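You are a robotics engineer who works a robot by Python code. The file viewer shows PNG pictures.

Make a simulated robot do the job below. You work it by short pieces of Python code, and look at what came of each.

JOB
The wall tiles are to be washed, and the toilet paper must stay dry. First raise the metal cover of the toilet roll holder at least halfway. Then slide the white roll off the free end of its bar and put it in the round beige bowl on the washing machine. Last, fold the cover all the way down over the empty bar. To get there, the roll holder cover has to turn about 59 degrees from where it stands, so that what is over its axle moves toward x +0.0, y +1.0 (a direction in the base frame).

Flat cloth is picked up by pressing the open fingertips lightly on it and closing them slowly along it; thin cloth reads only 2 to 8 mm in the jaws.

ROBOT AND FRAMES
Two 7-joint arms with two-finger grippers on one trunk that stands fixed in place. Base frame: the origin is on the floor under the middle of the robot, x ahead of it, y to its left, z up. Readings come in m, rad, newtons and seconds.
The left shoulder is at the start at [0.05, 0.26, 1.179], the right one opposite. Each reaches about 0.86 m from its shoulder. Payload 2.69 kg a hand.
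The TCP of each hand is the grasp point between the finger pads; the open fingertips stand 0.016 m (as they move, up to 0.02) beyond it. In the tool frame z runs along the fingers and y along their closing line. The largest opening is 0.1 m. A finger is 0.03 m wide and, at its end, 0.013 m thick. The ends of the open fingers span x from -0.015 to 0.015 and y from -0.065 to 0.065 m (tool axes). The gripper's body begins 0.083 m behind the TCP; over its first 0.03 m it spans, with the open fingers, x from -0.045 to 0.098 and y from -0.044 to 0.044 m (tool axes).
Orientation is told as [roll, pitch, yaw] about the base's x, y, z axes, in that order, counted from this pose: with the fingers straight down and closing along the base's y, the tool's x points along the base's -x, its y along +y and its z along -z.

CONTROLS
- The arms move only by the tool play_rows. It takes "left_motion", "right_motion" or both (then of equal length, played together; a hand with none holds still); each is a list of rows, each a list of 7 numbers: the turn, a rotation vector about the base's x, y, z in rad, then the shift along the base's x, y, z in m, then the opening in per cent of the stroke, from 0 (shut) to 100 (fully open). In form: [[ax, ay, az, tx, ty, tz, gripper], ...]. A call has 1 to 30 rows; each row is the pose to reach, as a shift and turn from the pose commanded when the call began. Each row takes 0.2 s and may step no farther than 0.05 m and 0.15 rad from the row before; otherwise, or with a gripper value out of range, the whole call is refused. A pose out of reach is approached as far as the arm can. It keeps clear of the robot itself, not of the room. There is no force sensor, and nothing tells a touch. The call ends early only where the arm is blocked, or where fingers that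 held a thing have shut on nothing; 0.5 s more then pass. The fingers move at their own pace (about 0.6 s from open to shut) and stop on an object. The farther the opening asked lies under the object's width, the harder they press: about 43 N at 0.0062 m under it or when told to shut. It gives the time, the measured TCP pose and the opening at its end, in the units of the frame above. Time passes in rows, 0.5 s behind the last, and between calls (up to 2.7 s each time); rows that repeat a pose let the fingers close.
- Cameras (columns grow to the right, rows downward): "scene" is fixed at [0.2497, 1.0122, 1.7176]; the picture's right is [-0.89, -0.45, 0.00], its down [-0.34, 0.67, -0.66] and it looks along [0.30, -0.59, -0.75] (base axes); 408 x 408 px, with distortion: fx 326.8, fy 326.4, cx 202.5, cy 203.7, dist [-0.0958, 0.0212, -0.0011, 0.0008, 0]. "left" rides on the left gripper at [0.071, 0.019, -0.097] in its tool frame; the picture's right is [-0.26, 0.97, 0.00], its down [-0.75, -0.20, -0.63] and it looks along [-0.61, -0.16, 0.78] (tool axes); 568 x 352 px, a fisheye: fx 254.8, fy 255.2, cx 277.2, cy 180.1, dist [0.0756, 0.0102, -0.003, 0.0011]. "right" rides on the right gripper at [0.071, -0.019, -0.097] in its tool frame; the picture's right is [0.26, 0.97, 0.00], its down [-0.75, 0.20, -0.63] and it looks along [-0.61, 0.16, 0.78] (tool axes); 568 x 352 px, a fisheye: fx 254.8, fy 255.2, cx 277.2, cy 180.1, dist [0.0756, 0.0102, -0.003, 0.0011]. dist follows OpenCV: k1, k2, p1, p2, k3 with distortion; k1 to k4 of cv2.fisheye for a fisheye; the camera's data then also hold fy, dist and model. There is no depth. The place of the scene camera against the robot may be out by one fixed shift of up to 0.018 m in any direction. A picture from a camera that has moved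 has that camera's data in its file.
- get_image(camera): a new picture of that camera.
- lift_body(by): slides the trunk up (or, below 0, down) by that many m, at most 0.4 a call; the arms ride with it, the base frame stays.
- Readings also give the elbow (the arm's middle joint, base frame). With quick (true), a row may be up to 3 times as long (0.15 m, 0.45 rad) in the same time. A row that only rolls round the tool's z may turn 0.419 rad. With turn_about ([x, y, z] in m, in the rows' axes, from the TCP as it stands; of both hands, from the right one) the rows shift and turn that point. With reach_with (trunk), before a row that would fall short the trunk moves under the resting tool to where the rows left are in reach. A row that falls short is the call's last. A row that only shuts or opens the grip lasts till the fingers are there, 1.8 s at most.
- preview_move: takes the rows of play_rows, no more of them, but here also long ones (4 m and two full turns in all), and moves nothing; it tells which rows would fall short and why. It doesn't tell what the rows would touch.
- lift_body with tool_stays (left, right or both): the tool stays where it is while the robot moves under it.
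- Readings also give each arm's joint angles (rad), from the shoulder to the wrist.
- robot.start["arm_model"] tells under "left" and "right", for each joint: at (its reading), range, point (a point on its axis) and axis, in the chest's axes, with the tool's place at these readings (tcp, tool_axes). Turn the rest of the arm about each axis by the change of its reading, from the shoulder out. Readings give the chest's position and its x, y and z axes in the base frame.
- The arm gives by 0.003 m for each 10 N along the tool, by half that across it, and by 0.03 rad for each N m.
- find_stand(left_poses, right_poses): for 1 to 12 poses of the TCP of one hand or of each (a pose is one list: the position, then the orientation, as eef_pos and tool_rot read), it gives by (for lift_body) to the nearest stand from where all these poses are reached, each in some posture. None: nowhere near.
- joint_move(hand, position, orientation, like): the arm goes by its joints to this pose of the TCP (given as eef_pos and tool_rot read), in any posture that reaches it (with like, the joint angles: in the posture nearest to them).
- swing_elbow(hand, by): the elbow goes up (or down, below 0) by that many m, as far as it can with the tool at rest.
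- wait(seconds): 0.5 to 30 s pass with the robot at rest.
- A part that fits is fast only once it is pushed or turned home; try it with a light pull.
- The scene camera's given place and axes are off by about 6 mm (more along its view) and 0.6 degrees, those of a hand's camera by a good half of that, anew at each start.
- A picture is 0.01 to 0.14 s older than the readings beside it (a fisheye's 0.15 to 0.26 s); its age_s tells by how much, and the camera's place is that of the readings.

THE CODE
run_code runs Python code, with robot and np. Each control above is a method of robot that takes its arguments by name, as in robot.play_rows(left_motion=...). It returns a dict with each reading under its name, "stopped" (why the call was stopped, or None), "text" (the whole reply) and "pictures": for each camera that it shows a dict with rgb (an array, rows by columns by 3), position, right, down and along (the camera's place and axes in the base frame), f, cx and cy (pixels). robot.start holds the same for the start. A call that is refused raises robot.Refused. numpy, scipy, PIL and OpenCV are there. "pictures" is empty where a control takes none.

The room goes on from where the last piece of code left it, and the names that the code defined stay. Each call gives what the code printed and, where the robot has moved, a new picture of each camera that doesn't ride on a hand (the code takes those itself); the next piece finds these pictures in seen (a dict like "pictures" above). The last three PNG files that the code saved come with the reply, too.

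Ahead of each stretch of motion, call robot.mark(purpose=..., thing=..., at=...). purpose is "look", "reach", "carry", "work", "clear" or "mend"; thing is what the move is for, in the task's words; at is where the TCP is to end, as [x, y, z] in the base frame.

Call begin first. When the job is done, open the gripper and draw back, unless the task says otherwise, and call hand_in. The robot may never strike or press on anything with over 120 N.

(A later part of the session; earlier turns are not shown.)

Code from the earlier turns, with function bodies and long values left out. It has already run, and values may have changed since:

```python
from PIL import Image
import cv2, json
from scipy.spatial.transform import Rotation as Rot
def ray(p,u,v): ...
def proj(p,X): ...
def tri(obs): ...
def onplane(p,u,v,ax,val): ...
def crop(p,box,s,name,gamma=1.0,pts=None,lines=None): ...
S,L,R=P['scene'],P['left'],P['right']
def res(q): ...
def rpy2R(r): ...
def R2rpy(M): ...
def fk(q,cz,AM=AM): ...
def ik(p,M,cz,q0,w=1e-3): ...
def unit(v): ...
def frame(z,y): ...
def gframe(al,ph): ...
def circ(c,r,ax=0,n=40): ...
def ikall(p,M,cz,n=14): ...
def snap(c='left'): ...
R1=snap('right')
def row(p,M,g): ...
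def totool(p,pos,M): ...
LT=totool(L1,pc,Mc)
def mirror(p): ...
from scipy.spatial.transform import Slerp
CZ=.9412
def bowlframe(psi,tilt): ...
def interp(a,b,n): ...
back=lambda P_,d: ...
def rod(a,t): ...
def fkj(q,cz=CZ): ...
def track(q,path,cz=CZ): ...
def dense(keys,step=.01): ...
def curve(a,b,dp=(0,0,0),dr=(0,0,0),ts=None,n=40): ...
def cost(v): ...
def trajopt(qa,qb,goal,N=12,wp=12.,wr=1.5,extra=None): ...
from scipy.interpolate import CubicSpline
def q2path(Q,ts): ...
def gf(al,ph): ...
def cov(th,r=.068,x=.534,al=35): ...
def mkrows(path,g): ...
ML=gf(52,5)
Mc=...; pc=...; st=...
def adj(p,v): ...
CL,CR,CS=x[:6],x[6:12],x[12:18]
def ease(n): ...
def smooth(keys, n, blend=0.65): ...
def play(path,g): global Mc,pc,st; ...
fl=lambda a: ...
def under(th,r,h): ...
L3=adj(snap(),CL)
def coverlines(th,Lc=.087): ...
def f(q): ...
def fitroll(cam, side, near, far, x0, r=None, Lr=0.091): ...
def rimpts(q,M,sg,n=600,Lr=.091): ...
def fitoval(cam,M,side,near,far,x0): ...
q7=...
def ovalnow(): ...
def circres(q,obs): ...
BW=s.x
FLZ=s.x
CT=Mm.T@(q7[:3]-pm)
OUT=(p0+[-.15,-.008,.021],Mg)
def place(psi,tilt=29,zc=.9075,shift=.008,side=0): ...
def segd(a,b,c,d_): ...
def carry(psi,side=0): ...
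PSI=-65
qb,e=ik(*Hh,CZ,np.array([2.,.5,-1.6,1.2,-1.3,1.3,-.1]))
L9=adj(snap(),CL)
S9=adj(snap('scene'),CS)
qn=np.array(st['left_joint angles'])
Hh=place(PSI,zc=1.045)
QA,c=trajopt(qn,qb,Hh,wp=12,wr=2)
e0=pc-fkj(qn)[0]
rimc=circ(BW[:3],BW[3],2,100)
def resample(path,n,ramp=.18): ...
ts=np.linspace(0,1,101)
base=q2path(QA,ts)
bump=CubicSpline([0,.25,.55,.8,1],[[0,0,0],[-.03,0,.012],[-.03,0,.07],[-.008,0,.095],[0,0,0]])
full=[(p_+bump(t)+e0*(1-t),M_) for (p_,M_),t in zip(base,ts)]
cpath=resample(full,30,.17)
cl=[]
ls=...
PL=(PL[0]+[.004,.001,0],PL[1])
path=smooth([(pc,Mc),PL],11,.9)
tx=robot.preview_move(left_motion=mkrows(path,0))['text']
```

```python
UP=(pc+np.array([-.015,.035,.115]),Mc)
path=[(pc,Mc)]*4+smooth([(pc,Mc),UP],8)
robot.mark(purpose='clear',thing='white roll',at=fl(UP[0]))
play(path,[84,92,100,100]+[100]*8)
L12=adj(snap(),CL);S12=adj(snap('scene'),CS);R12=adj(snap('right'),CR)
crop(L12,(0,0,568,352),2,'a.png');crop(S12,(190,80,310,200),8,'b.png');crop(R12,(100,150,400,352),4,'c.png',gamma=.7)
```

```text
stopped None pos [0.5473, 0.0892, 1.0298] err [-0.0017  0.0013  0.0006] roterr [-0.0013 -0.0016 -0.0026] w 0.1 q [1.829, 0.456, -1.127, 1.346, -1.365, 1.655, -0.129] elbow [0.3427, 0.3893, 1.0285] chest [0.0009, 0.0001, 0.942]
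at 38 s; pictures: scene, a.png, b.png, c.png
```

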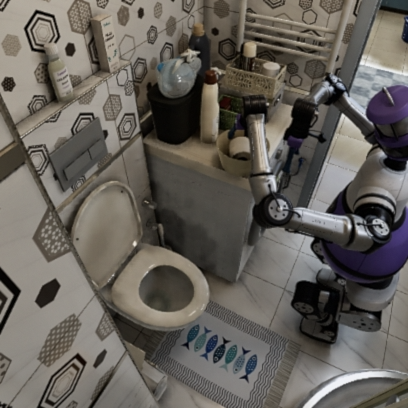

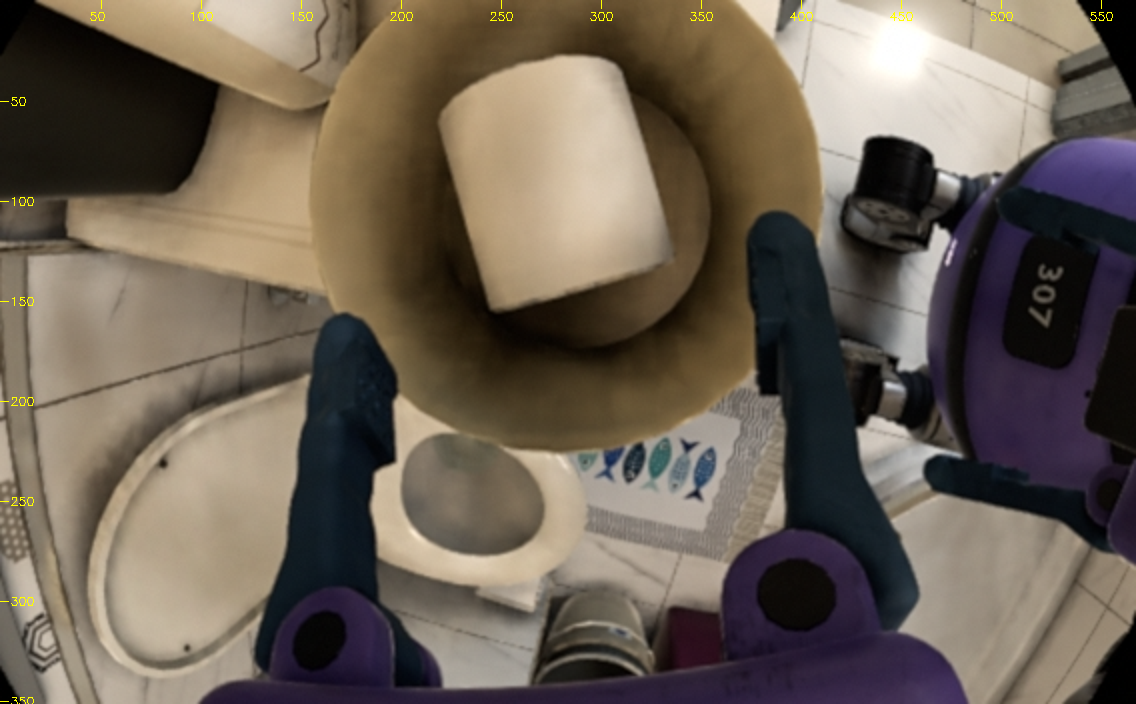

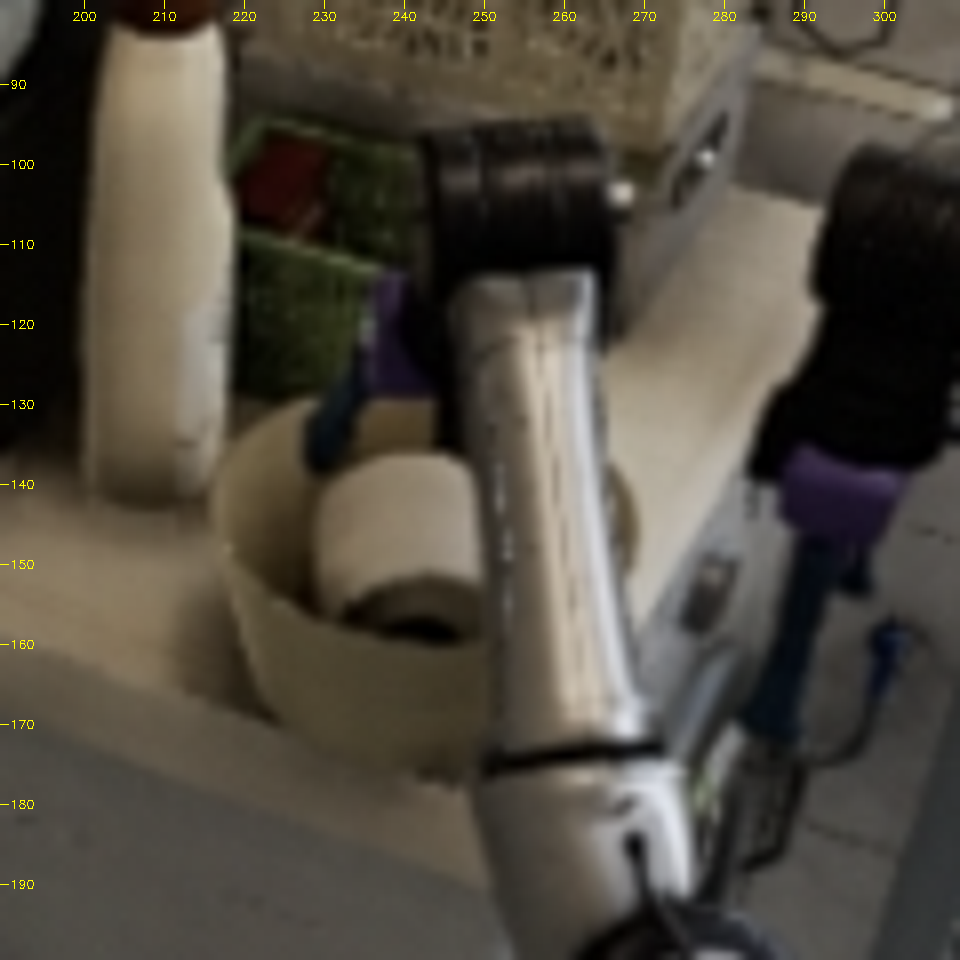

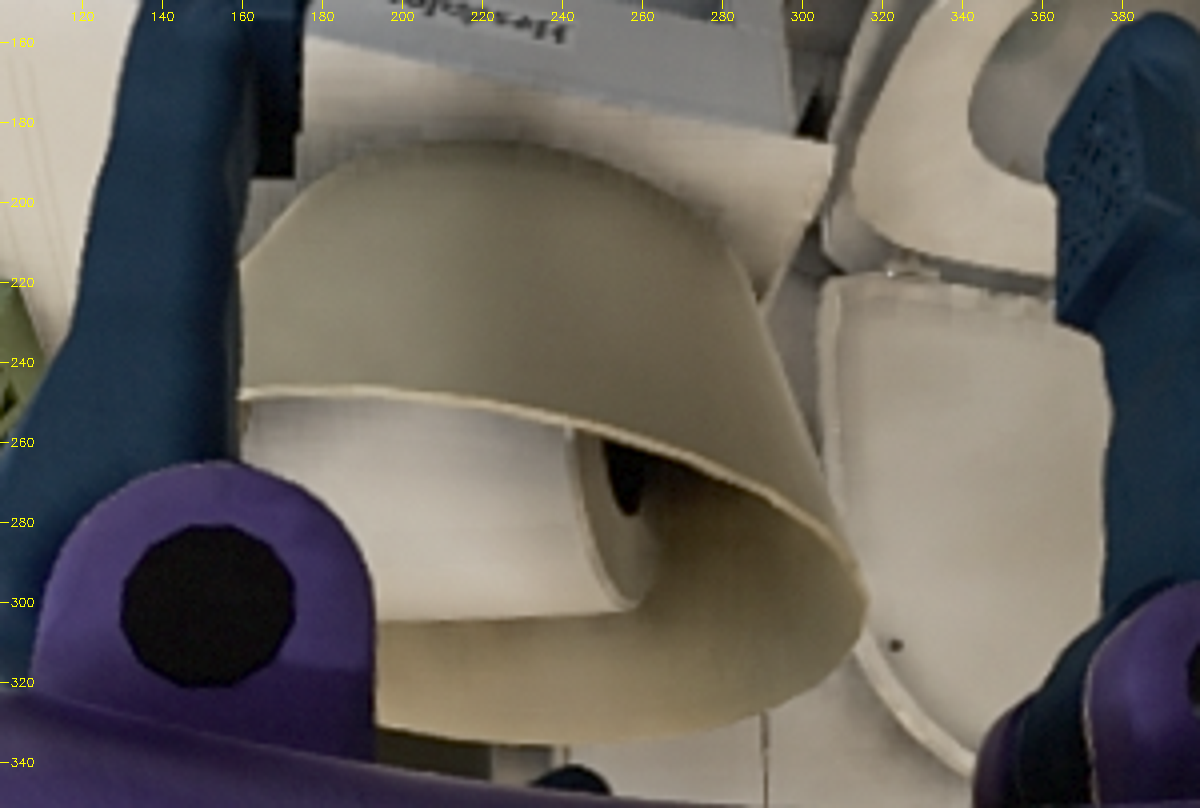

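```python
HY,HZ,LC=.872,.672,.090
L3T=totool(L3,np.array([.5495,.7878,.6344]),Rot.from_rotvec([.0028,-.0013,.0029]).as_matrix()@ML)
for uv in [(287,127),(304,133),(312,145),(325,158),(345,182),(385,228)]:print(uv,onplane(L3T,*uv,0,.011))
# shut fingers as a cloud of small spheres
rs=.005;cl=np.array([[sx*(w-rs),sy*(.013+(.012-z)*.32-rs),z] for z,w in[(.015,.015),(.01,.015),(.005,.015),(0,.014),(-.005,.013),(-.01,.012),(-.02,.012),(-.03,.012),(-.04,.012)] for sx in(-1,-.5,0,.5,1) for sy in(-1,1)])
MF=gf(40,55);W=cl@MF.T;low=W[np.argmin(W[:,2])];print('low',low,'maxy',W[:,1].max()+rs)
def over(th,ov,gap=0):
    t=np.radians(th);ey=HY-LC*np.cos(t);y=ey+ov-low[1]
    seg=np.array([HY,HZ])+np.linspace(0,LC,91)[:,None]*[-np.cos(t),np.sin(t)]
    for z in np.arange(.83,.6,-.0005):
        if np.linalg.norm((W[:,1:]+[y,z])[:,None]-seg[None],axis=2).min()<rs+.001:break
    return np.array([.548,y,z+gap]),MF
fold=[over(64,.017,.012),over(60,.016),over(48,.014),over(33,.013),over(15,.015),over(-4,.017)]
for k in fold:print(k[0],'maxy',k[0][1]+W[:,1].max()+rs)
PF=(fold[0][0]+[-.012,-.04,.025],MF)
qn=np.array(st['left_joint angles'])
qf,e=ik(*PF,CZ,np.array([1.3,1.3,-1.4,1.1,-1.8,.5,-.1]));print(qf.round(2),e)
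QA,c=trajopt(qn,qf,PF,wp=12,wr=2)
for q in QA[::2]:print(q.round(2),fkj(q)[0])
path,idx=dense([PF]+fold);Q2=track(QA[-1],path)
for i in idx:print(Q2[i].round(2))
sl=Slerp([0,1],Rot.from_matrix([Mc,MF]))
ks=[(pc,Mc),(np.array([.545,.25,1.01]),sl(.23).as_matrix()),(np.array([.535,.70,.83]),sl(.9).as_matrix()),PF,fold[0]]
rpath=resample([(pc,Mc)]+smooth(ks,150,0),26,.25)
print(robot.preview_move(left_motion=mkrows(rpath[1::2]+fold[1:],0))['text'])
print(track(qn,rpath)[3::4].round(2))
```

```text
(287, 127) [0.011  0.0075 0.0196]
(304, 133) [0.011  0.0156 0.0093]
(312, 145) [ 0.011   0.0181 -0.0029]
(325, 158) [ 0.011   0.0222 -0.0146]
(345, 182) [ 0.011   0.0269 -0.0313]
(385, 228) [ 0.011   0.0342 -0.0543]
low [ 0.0051  0.0042 -0.0182] maxy 0.02069099820692074
[0.548  0.8454 0.7795] maxy 0.8660802575725721
[0.548  0.8388 0.765 ] maxy 0.8595336607835891
[0.548  0.8216 0.7555] maxy 0.8423119062112918
[0.548  0.8054 0.7385] maxy 0.8260533096685009
[0.548  0.7959 0.7155] maxy 0.816600336417573
[0.548  0.7951 0.691 ] maxy 0.815752896260205
[ 1.31  1.5  -1.38  1.11 -1.65  0.49 -0.63] 1.2492503392835093e-05
[ 1.83  0.46 -1.13  1.35 -1.36  1.66 -0.13] [0.5474 0.0892 1.0278]
[ 1.79  0.77 -1.18  1.54 -1.4   1.59 -0.18] [0.5554 0.2104 0.9915]
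[ 1.75  1.06 -1.24  1.64 -1.48  1.48 -0.28] [0.5593 0.3315 0.9543]
[ 1.69  1.3  -1.3   1.64 -1.56  1.31 -0.4 ] [0.5593 0.4521 0.9165]
[ 1.61  1.46 -1.35  1.55 -1.63  1.09 -0.51] [0.5555 0.572  0.8787]
[ 1.52  1.53 -1.42  1.38 -1.66  0.8  -0.59] [0.5479 0.6903 0.8412]
[ 1.41  1.5  -1.49  1.11 -1.64  0.48 -0.63] [0.536  0.8053 0.8045]
[ 1.34  1.36 -1.46  0.79 -1.27  0.46 -1.04]
[ 1.31  1.37 -1.48  0.82 -1.27  0.41 -1.01]
[ 1.31  1.41 -1.53  0.93 -1.39  0.36 -0.84]
[ 1.3   1.42 -1.58  1.01 -1.52  0.31 -0.67]
[ 1.27  1.41 -1.61  1.03 -1.6   0.25 -0.55]
[ 1.22  1.39 -1.63  1.   -1.55  0.18 -0.57]
max step 0.04130530105299374
every row is in reach
[[ 1.83  0.58 -1.13  1.44 -1.4   1.66 -0.11]
 [ 1.78  0.93 -1.12  1.65 -1.52  1.63 -0.15]
 [ 1.63  1.31 -1.14  1.78 -1.7   1.4  -0.24]
 [ 1.45  1.56 -1.25  1.72 -1.85  0.99 -0.29]
 [ 1.34  1.57 -1.36  1.36 -1.85  0.6  -0.39]
 [ 1.29  1.41 -1.37  0.88 -1.4   0.47 -0.92]]
at 38 s; pictures: scene
```

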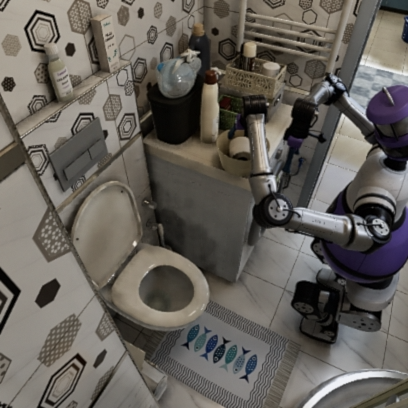

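```python
robot.mark(purpose='reach',thing='metal cover of the toilet roll holder',at=fl(fold[0][0]))
play(rpath,[100]*6+[80,60,40,20]+[0]*16)
L13=adj(snap(),CL);S13=adj(snap('scene'),CS)
crop(L13,(0,0,568,352),2,'a.png',gamma=.8,lines=[coverlines(62,.089)]);crop(S13,(100,310,200,408),9,'b.png',lines=[coverlines(62,.089)])
```

```text
stopped None pos [0.5477, 0.8452, 0.7795] err [-0.0003 -0.0002 -0.    ] roterr [-0.0028 -0.0025 -0.0007] w 0.0001 q [1.285, 1.363, -1.382, 0.789, -1.285, 0.464, -1.044] elbow [0.1334, 0.5777, 0.9195] chest [0.0008, 0.0001, 0.942]
at 43 s; pictures: scene, a.png, b.png
```

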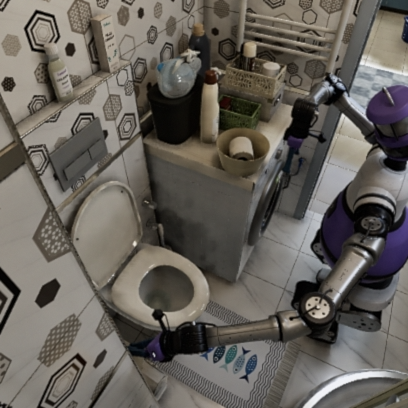

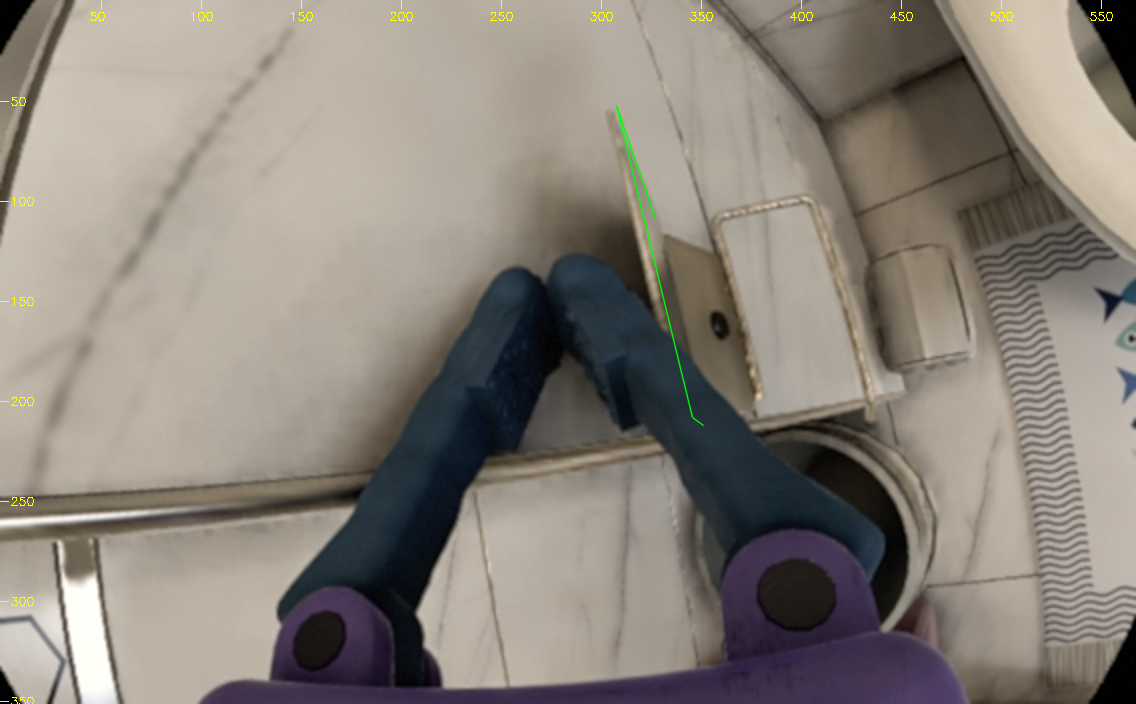

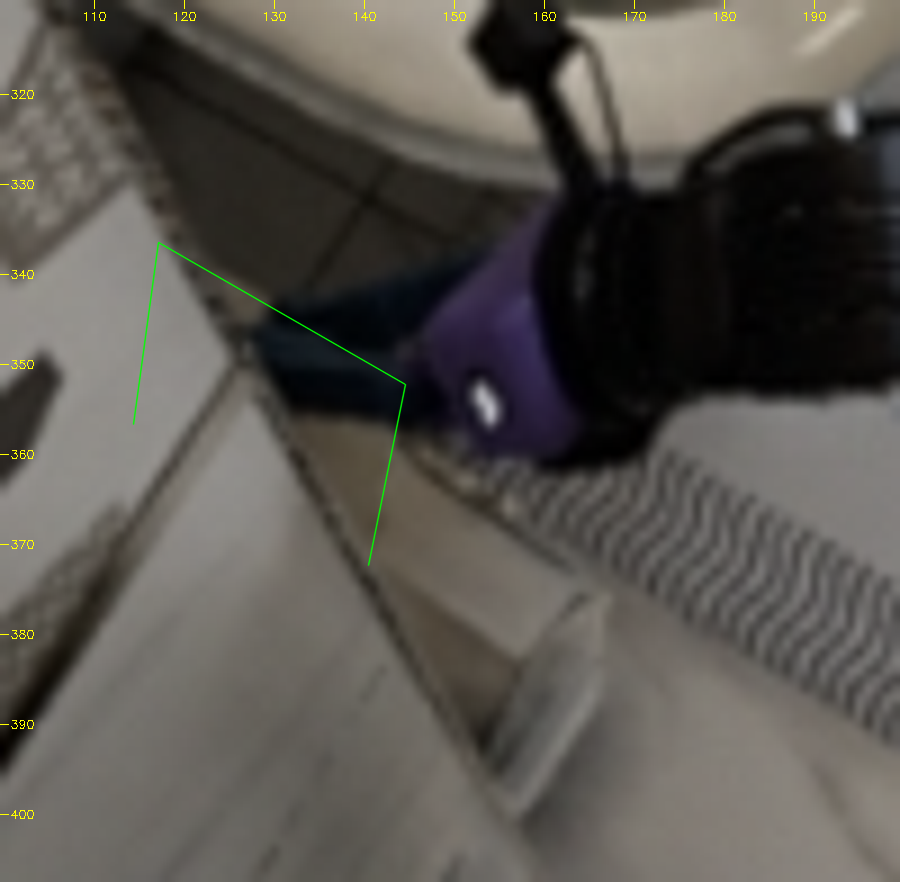

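```python
fold[-1]=over(-8,.017)
robot.mark(purpose='work',thing='metal cover of the toilet roll holder',at=fl(fold[-1][0]))
play(smooth([(pc,Mc)]+fold[1:],15,.85),0)
L14=adj(snap(),CL);S14=adj(snap('scene'),CS);R14=adj(snap('right'),CR)
start_cover=[[.523,.872,.672],[.522,.782,.659],[.62,.781,.659],[.618,.872,.672]]
crop(L14,(0,0,568,352),2,'a.png',gamma=.8,lines=[start_cover]);crop(S14,(100,310,200,408),9,'b.png',lines=[start_cover]);crop(R14,(460,160,540,240),12,'c.png',gamma=.7)
```

```text
stopped None pos [0.5472, 0.7969, 0.6865] err [-0.0008  0.0012  0.0005] roterr [-0.0028 -0.0025 -0.0007] w 0.0001 q [1.122, 1.379, -1.522, 0.988, -1.522, 0.182, -0.623] elbow [0.1234, 0.5802, 0.9068] chest [0.0009, 0.0001, 0.942]
at 47 s; pictures: scene, a.png, b.png, c.png
```

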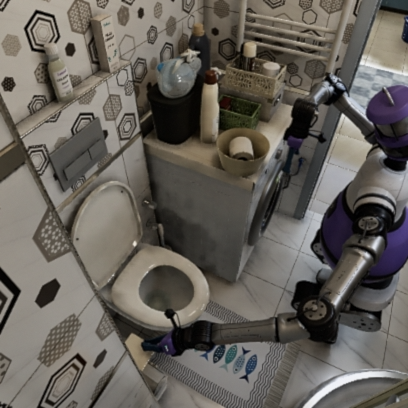

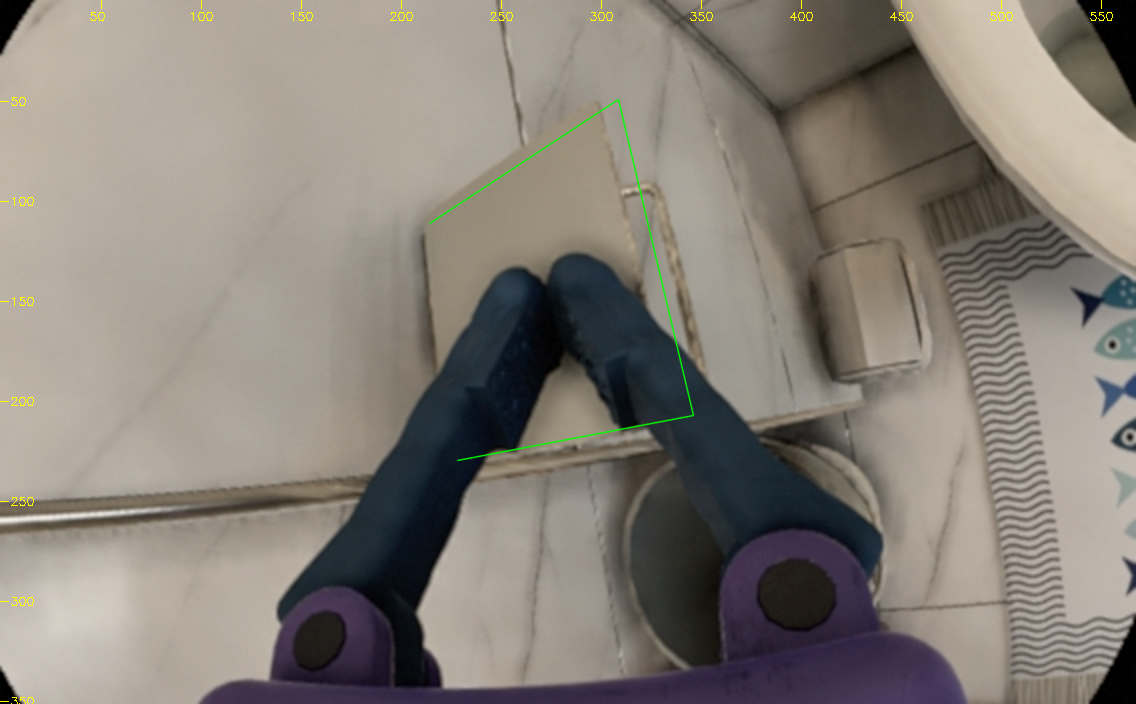

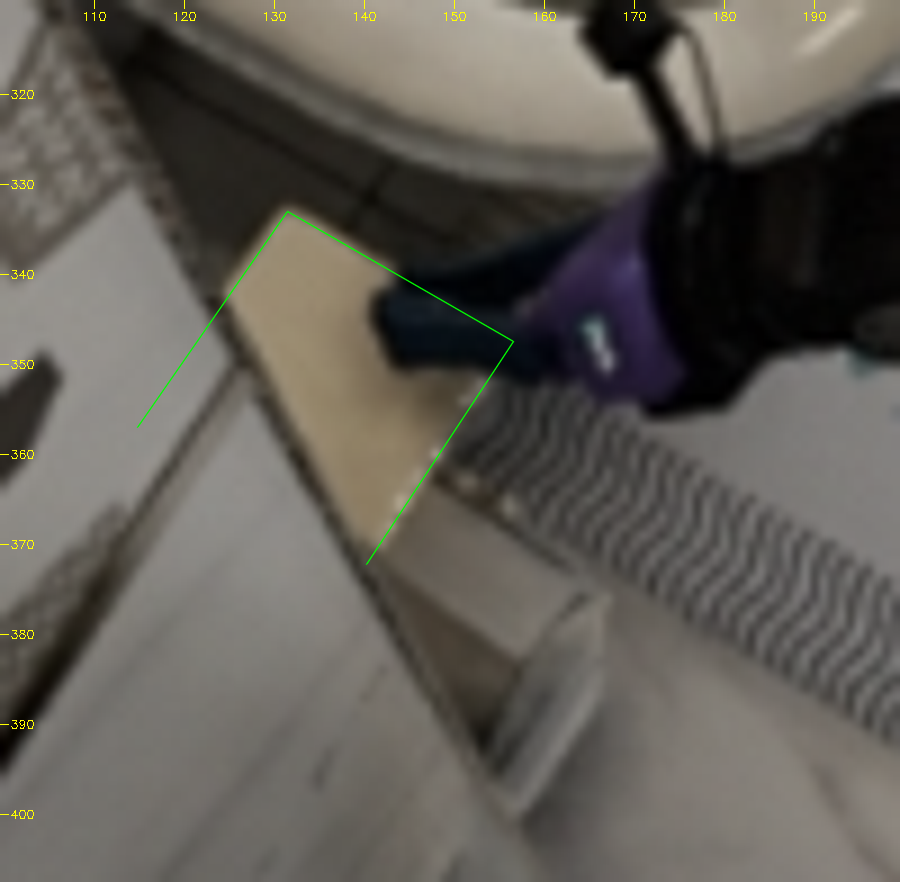

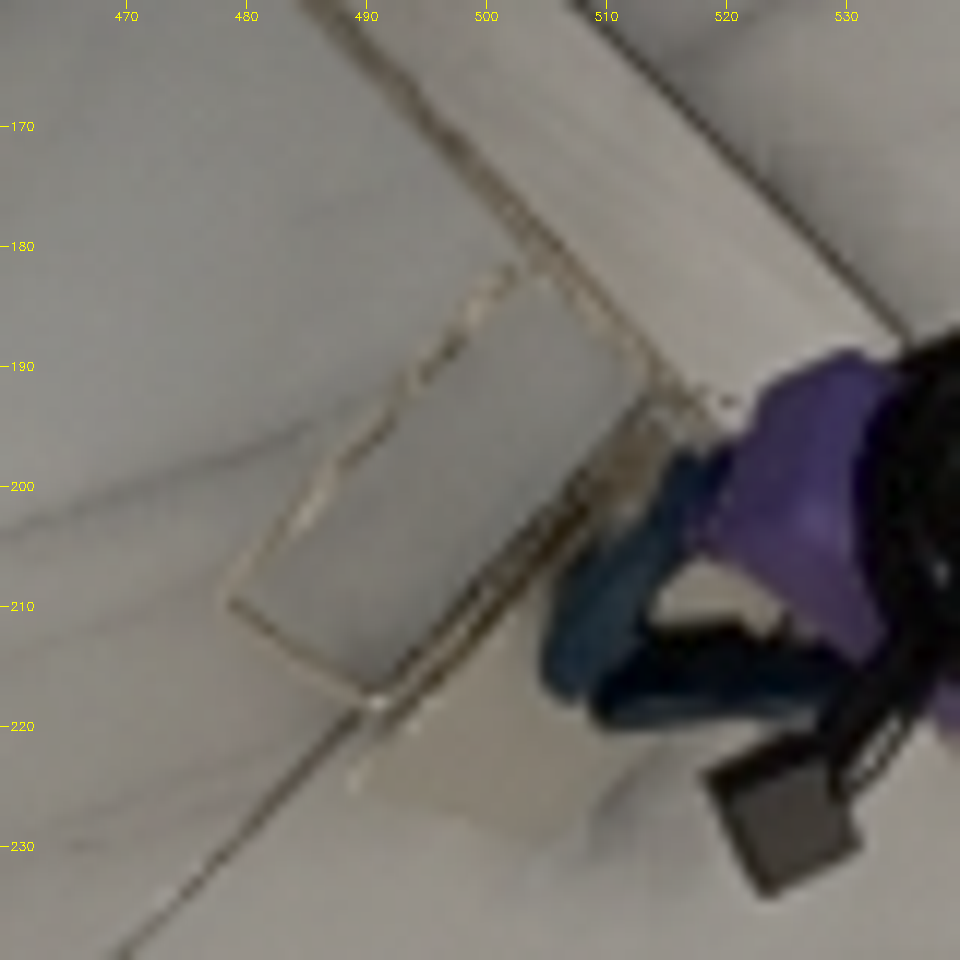

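```python
E=(pc+[0,.0005,-.007],Mc)
robot.mark(purpose='work',thing='metal cover of the toilet roll holder',at=fl(E[0]))
play(smooth([(pc,Mc),E],3),0)
L15=adj(snap(),CL);R15=adj(snap('right'),CR)
crop(L14,(200,30,380,170),6,'a.png',gamma=.8,lines=[start_cover]);crop(L15,(200,30,380,170),6,'b.png',gamma=.8,lines=[start_cover])
ims=[]
for i,p_ in enumerate((R1,R14,R15)):
    crop(p_,(478,195,518,235),12,'t.png',gamma=.7);ims.append(np.array(Image.open('t.png')))
import os;os.remove('t.png');Image.fromarray(np.hstack(ims)).save('c.png')
```

```text
stopped None pos [0.5479, 0.795, 0.6776] err [-0.0001 -0.0012 -0.0014] roterr [-0.0021 -0.003  -0.0011] w 0.0001 q [1.101, 1.365, -1.517, 0.969, -1.484, 0.168, -0.656] elbow [0.1287, 0.5797, 0.9033] chest [0.001, 0.0001, 0.942]
at 48 s; pictures: scene, a.png, b.png, c.png
```

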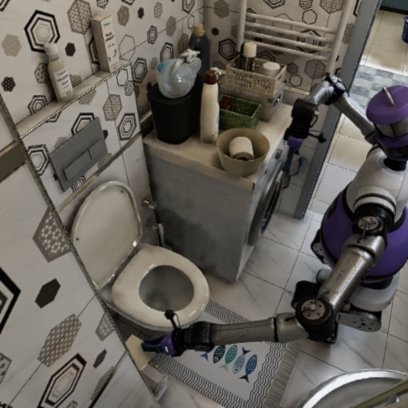

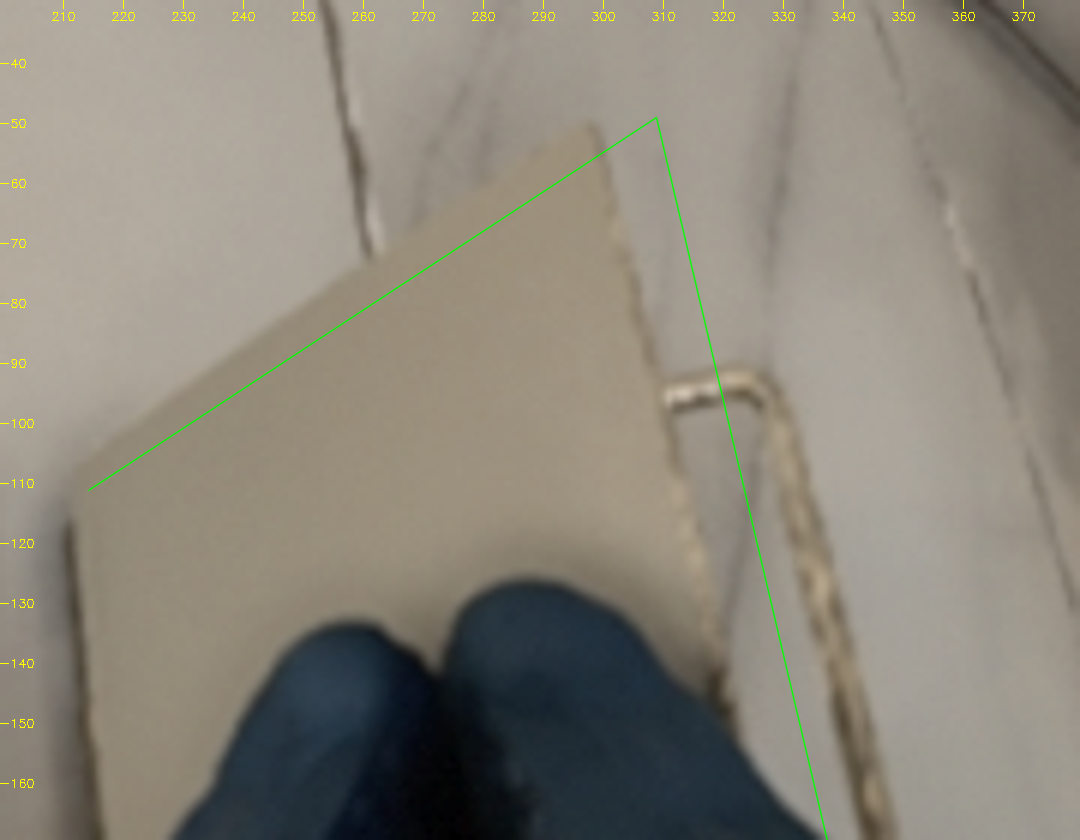

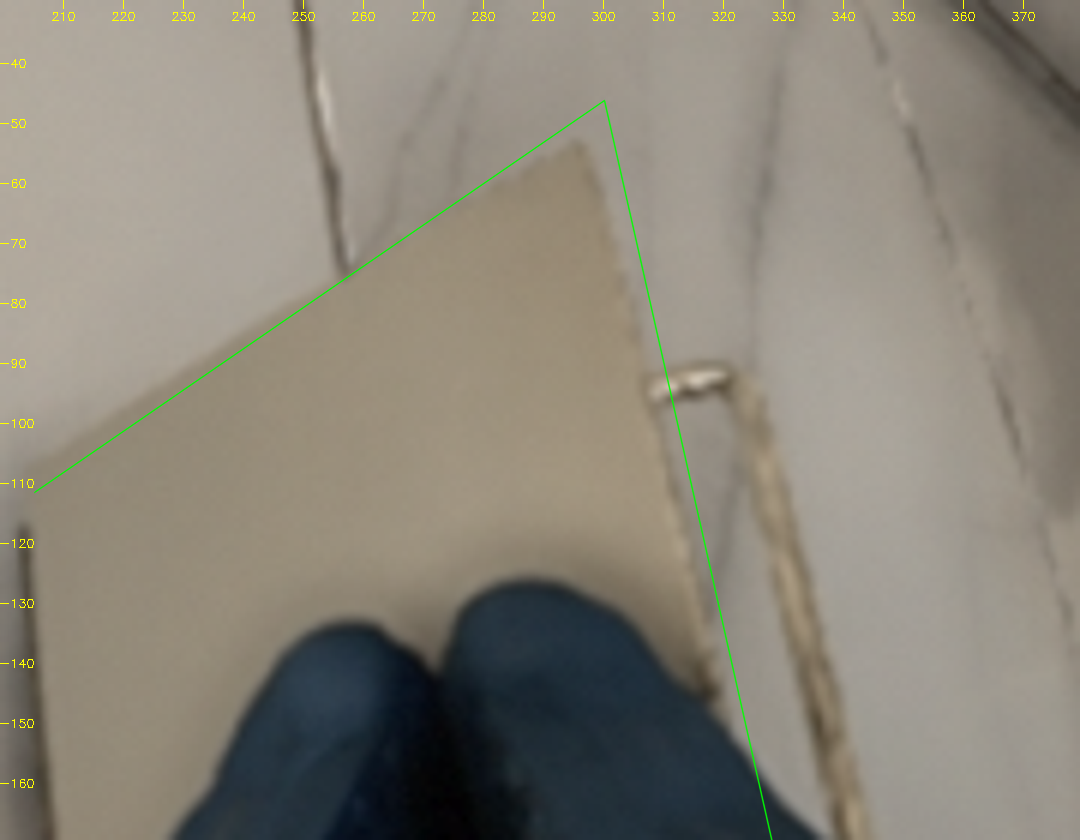

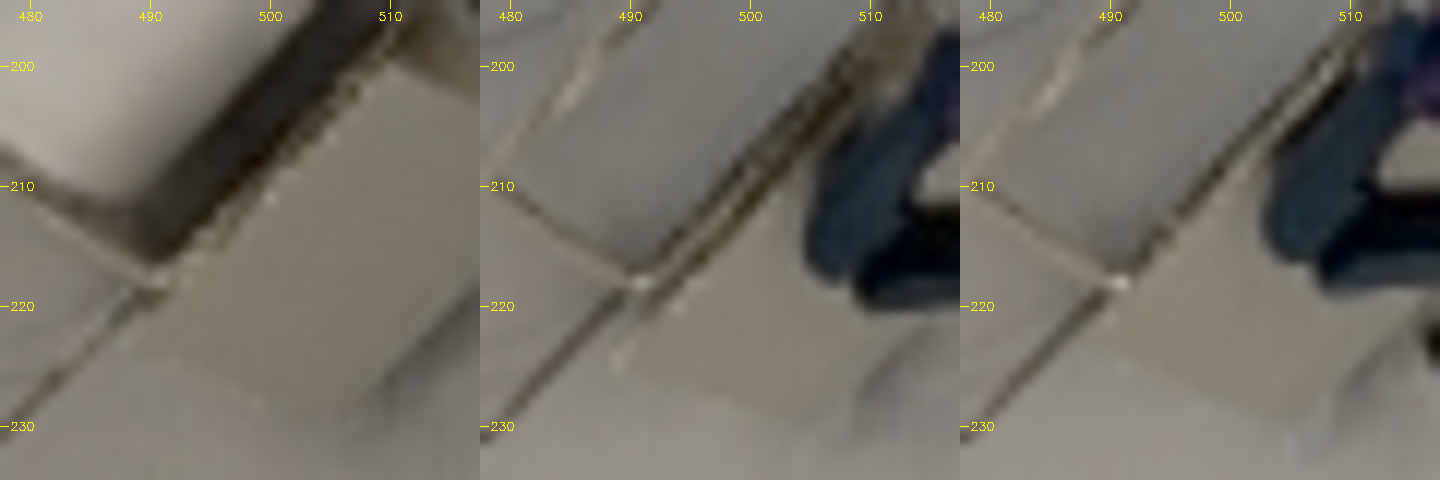

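```python
E=(pc+[0,.0015,-.007],Mc)
robot.mark(purpose='work',thing='metal cover of the toilet roll holder',at=fl(E[0]))
play(smooth([(pc,Mc),E],3),0)
L16=adj(snap(),CL);R16=adj(snap('right'),CR)
crop(L16,(190,30,370,170),6,'b.png',gamma=.8,lines=[start_cover])
def strip(ps,box=(478,195,518,235),s=12):
    ims=[]
    for p_ in ps:
        crop(p_,box,s,'c.png',gamma=.7);ims.append(np.array(Image.open('c.png')))
    Image.fromarray(np.hstack(ims)).save('c.png')
strip((R1,R15,R16))
```

```text
stopped None pos [0.5487, 0.7977, 0.6723] err [ 0.0007 -0.      0.0003] roterr [-0.0034 -0.0021 -0.0023] w 0.0001 q [1.072, 1.351, -1.496, 0.944, -1.412, 0.157, -0.733] elbow [0.1295, 0.5778, 0.9023] chest [0.0009, 0.0001, 0.942]
at 49 s; pictures: scene, b.png, c.png
```

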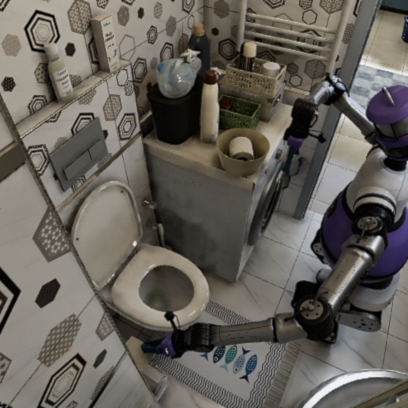

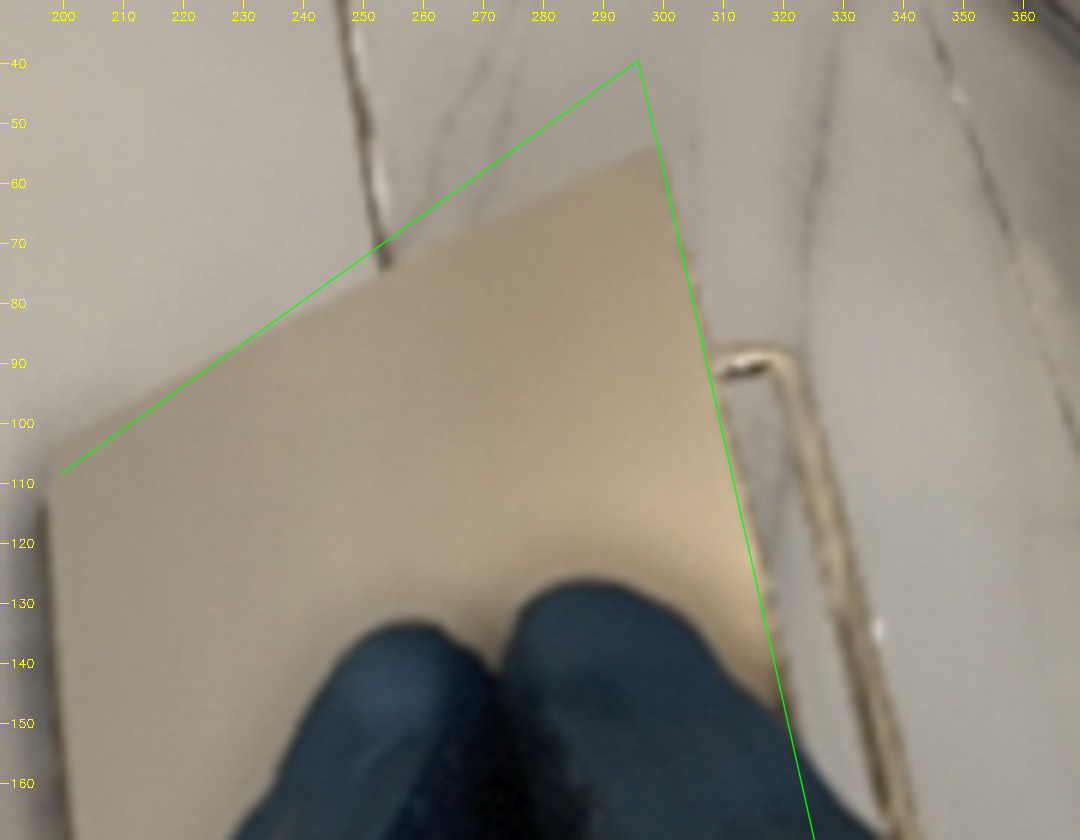

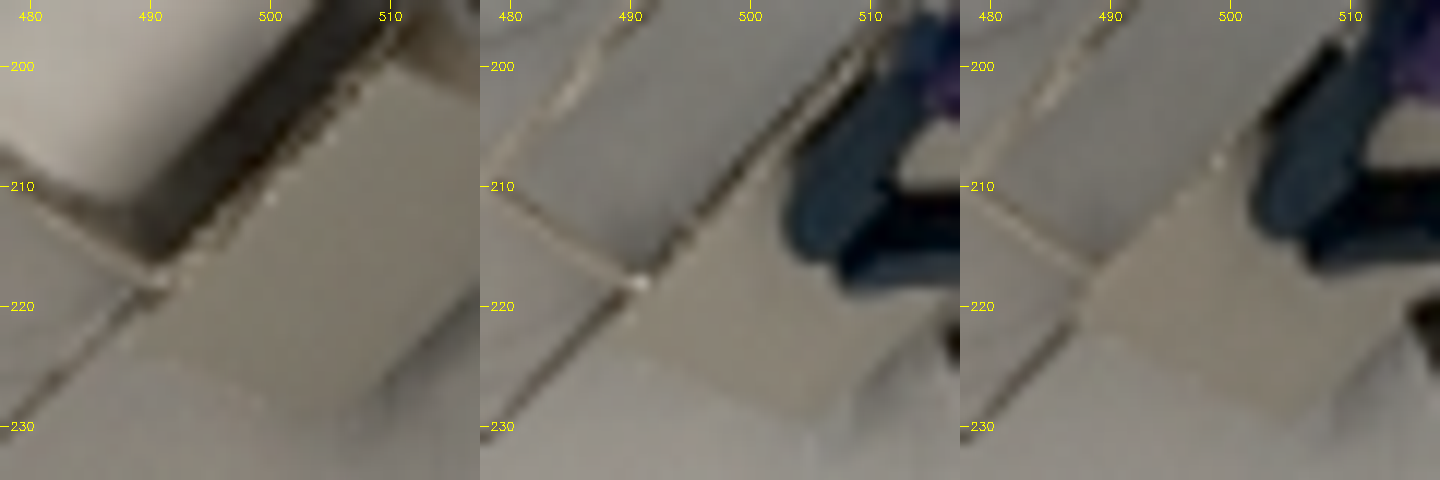

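```python
def camat(pos,M):
    T=adj(LT,CL);q=dict(T);q['position']=pos+M@T['position']
    for k in('right','down','along'):q[k]=M@T[k]
    return q
def flow(a,b,pts,win=21):
    g=lambda p:cv2.GaussianBlur(cv2.cvtColor(p['rgb'],cv2.COLOR_RGB2GRAY).astype(np.float32),(0,0),1)
    A,B=g(a),g(b);out=[];h=win//2;m=22
    for u,v in pts:
        u,v=int(round(u)),int(round(v));up=lambda I:cv2.resize(I,None,fx=5,fy=5,interpolation=cv2.INTER_CUBIC)
        r=cv2.matchTemplate(up(B[v-h-m:v+h+m+1,u-h-m:u+h+m+1]),up(A[v-h:v+h+1,u-h:u+h+1]),cv2.TM_CCOEFF_NORMED)
        _,mx,_,loc=cv2.minMaxLoc(r);out.append(np.array(loc)/5-m)
    return np.array(out)
p16=pc.copy();p15=p16-[0,.0015,-.007];p14=p15-[0,.0005,-.007]
def lagcheck(a,pa,b,pb,Ma=MF,Mb=MF):
    ca,cb=camat(pa,Ma),camat(pb,Mb)
    X=np.array([[.618,.874,.673],[.637,.8215,.5775],onplane(ca,505,150,2,0),onplane(ca,462,183,2,.15),onplane(ca,470,110,2,0)])
    ua=proj(ca,X);print(np.c_[ua,proj(cb,X)-ua,flow(a,b,ua)].round(1))
lagcheck(L14,p14,L15,p15);lagcheck(L15,p15,L16,p16)
def angle(cam,u,v):
    th=np.arange(-80,20,.1);t=np.radians(th);X=np.c_[np.full(len(t),.6195),.873-.0905*np.cos(t),.672+.0905*np.sin(t)]
    e=np.linalg.norm(proj(cam,X)-[u,v],axis=1);return round(th[e.argmin()],1),round(e.min(),1)
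print(angle(L3,203.3,45.7),angle(camat(p14,MF),298.5,49.5),angle(camat(p15,MF),296.5,52.5),angle(camat(p16,MF),299.5,53.5))
```

```text
[[209.3 115.6  -7.3  -1.7  -7.2   0.8]
 [324.2  93.6  -3.9  -2.2  -4.   -0.8]
 [505.  150.    0.3  -0.4   0.    0. ]
 [462.  183.   -0.1  -0.1  -0.2   0.4]
 [470.  110.   -0.   -0.7  -0.4  -0.2]]
[[202.  113.9  -7.   -2.3  -7.6  -3.2]
 [320.3  91.4  -3.3  -2.8  -1.8  -3.4]
 [505.  150.    0.7  -0.5   1.4  -0.6]
 [462.  183.    0.3  -0.2   1.    0. ]
 [470.  110.    0.3  -0.8   0.8  -1.4]]
(np.float64(-8.1), np.float64(2.3)) (np.float64(-4.8), np.float64(3.0)) (np.float64(-9.3), np.float64(0.1)) (np.float64(-15.5), np.float64(1.3))
at 49 s; pictures: none, as the robot has not moved
```

```python
def top(th,r=.072,h=.020):
    t=np.radians(th);return np.array([.548,.873-r*np.cos(t)+h*np.sin(t),.672+r*np.sin(t)+h*np.cos(t)]),MF
th=-15.5;hist=[(L16,p16,R16)]
for k in range(3):
    th-=8;E=top(th)
    robot.mark(purpose='work',thing='metal cover of the toilet roll holder',at=fl(E[0]))
    play(smooth([(pc,Mc),E],3),0)
    lag=(np.array(st['left_eef_pos'])-pc)@[0,np.sin(np.radians(th)),np.cos(np.radians(th))];print(th,'lag',lag)
    hist.append((adj(snap(),CL),pc.copy(),adj(snap('right'),CR)))
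    lagcheck(hist[-2][0],hist[-2][1],hist[-1][0],hist[-1][1])
    ca,cb=camat(hist[-2][1],MF),camat(pc,MF);X=np.array([[.618,.874,.673]]);ua=proj(ca,X)
    short=flow(hist[-2][0],hist[-1][0],ua)[0,0]-(proj(cb,X)-ua)[0,0]
    if lag>.0018 or short>2.5 or st['stopped']:break
crop(hist[-1][0],(130,10,390,250),4,'b.png',gamma=.8,lines=[start_cover]);strip((R1,hist[-2][2],hist[-1][2]),(470,180,525,235),8)
```

```text
stopped None pos [0.5474, 0.7982, 0.6701] err [-0.0006 -0.0008  0.0085] roterr [-0.0015 -0.0143 -0.0014] w 0.0001 q [1.031, 1.34, -1.461, 0.927, -1.339, 0.141, -0.805] elbow [0.1309, 0.5771, 0.8975] chest [-0.0011, -0.001, 0.9419]
-23.5 lag 0.008084016214276662
[[195.  111.6 -11.5  -3.   -2.4  -0.2]
 [317.   88.5  -6.   -3.9  -0.8  -0.2]
 [505.  150.    0.7  -0.7   0.8   2.2]
 [462.  183.    0.1  -0.2   0.6   2.2]
 [470.  110.    0.1  -1.1   0.8   2. ]]
at 50 s; pictures: scene, b.png, c.png
```

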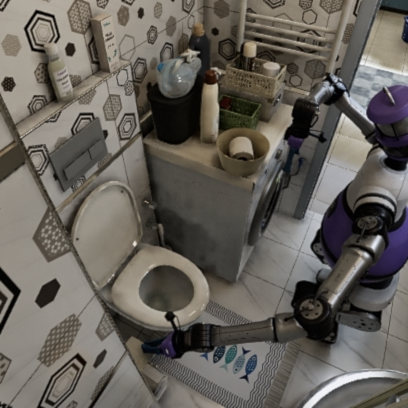

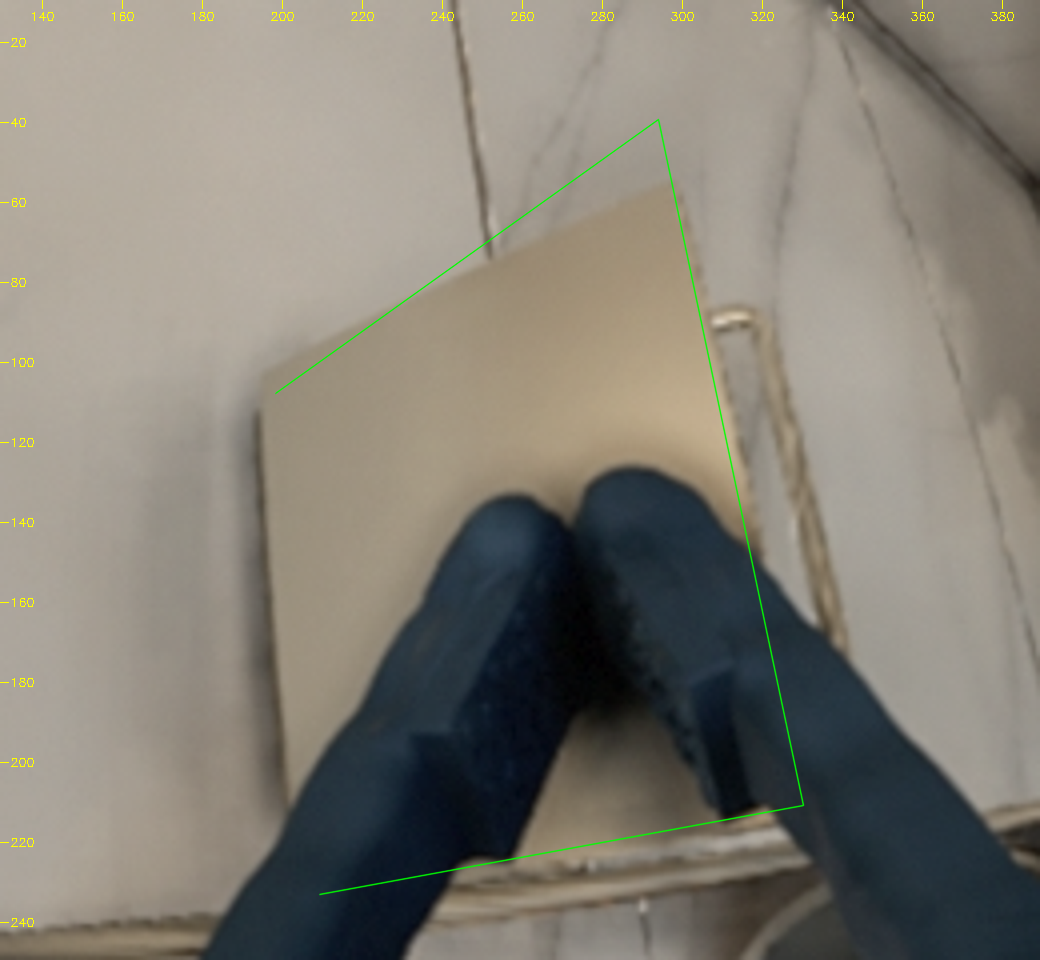

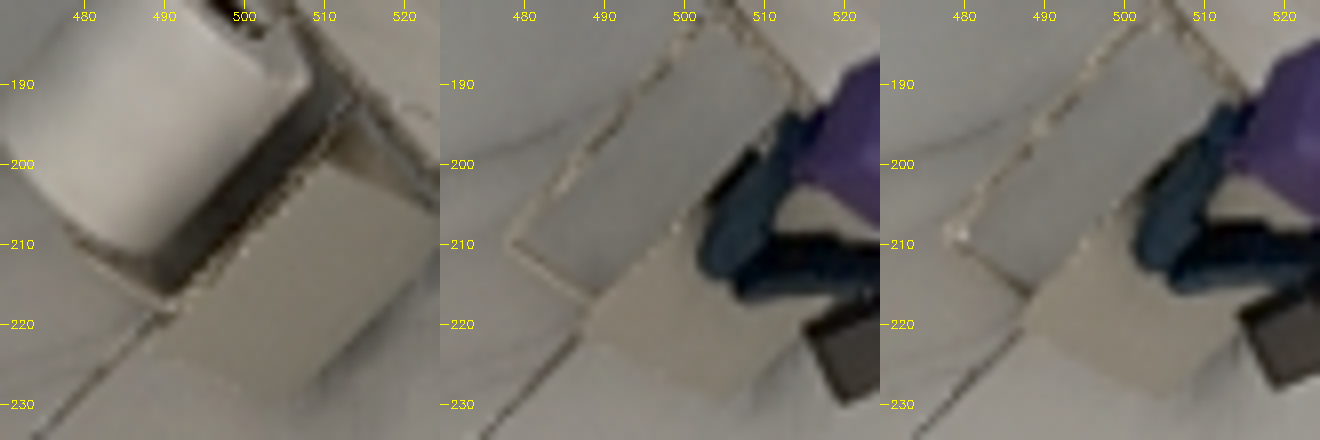

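```python
END=(np.array([.455,.715,.785]),MF)
path=smooth([(pc,Mc),(pc+[-.008,-.014,.035],MF),END],10)
tx=robot.preview_move(left_motion=mkrows(path,0))['text'];print(tx)
if 'every row' in tx:
    robot.mark(purpose='clear',thing='metal cover of the toilet roll holder',at=fl(END[0]))
    play(path,[0,0,0,0,10,35,60,85,100,100])
    L20=adj(snap(),CL);S20=snap('scene');R20=adj(snap('right'),CR)
    crop(L20,(0,0,568,352),2,'a.png',gamma=.8,lines=[coverlines(-17,.0905)]);strip((R1,hist[-1][2],R20),(470,180,525,235),8)
    Image.fromarray(np.hstack([S['rgb'],S20['rgb']])).resize((1632,816),Image.LANCZOS).save('b.png')
```

```text
every row is in reach
stopped None pos [0.4543, 0.7155, 0.786] err [-0.0007  0.0005  0.001 ] roterr [0.0011 0.0045 0.0007] w 0.1 q [1.302, 1.827, -1.515, 1.716, -2.211, 0.466, 0.065] elbow [-0.0111, 0.5877, 0.9587] chest [-0.0008, -0.0016, 0.942]
at 52 s; pictures: scene, a.png, c.png, b.png
```

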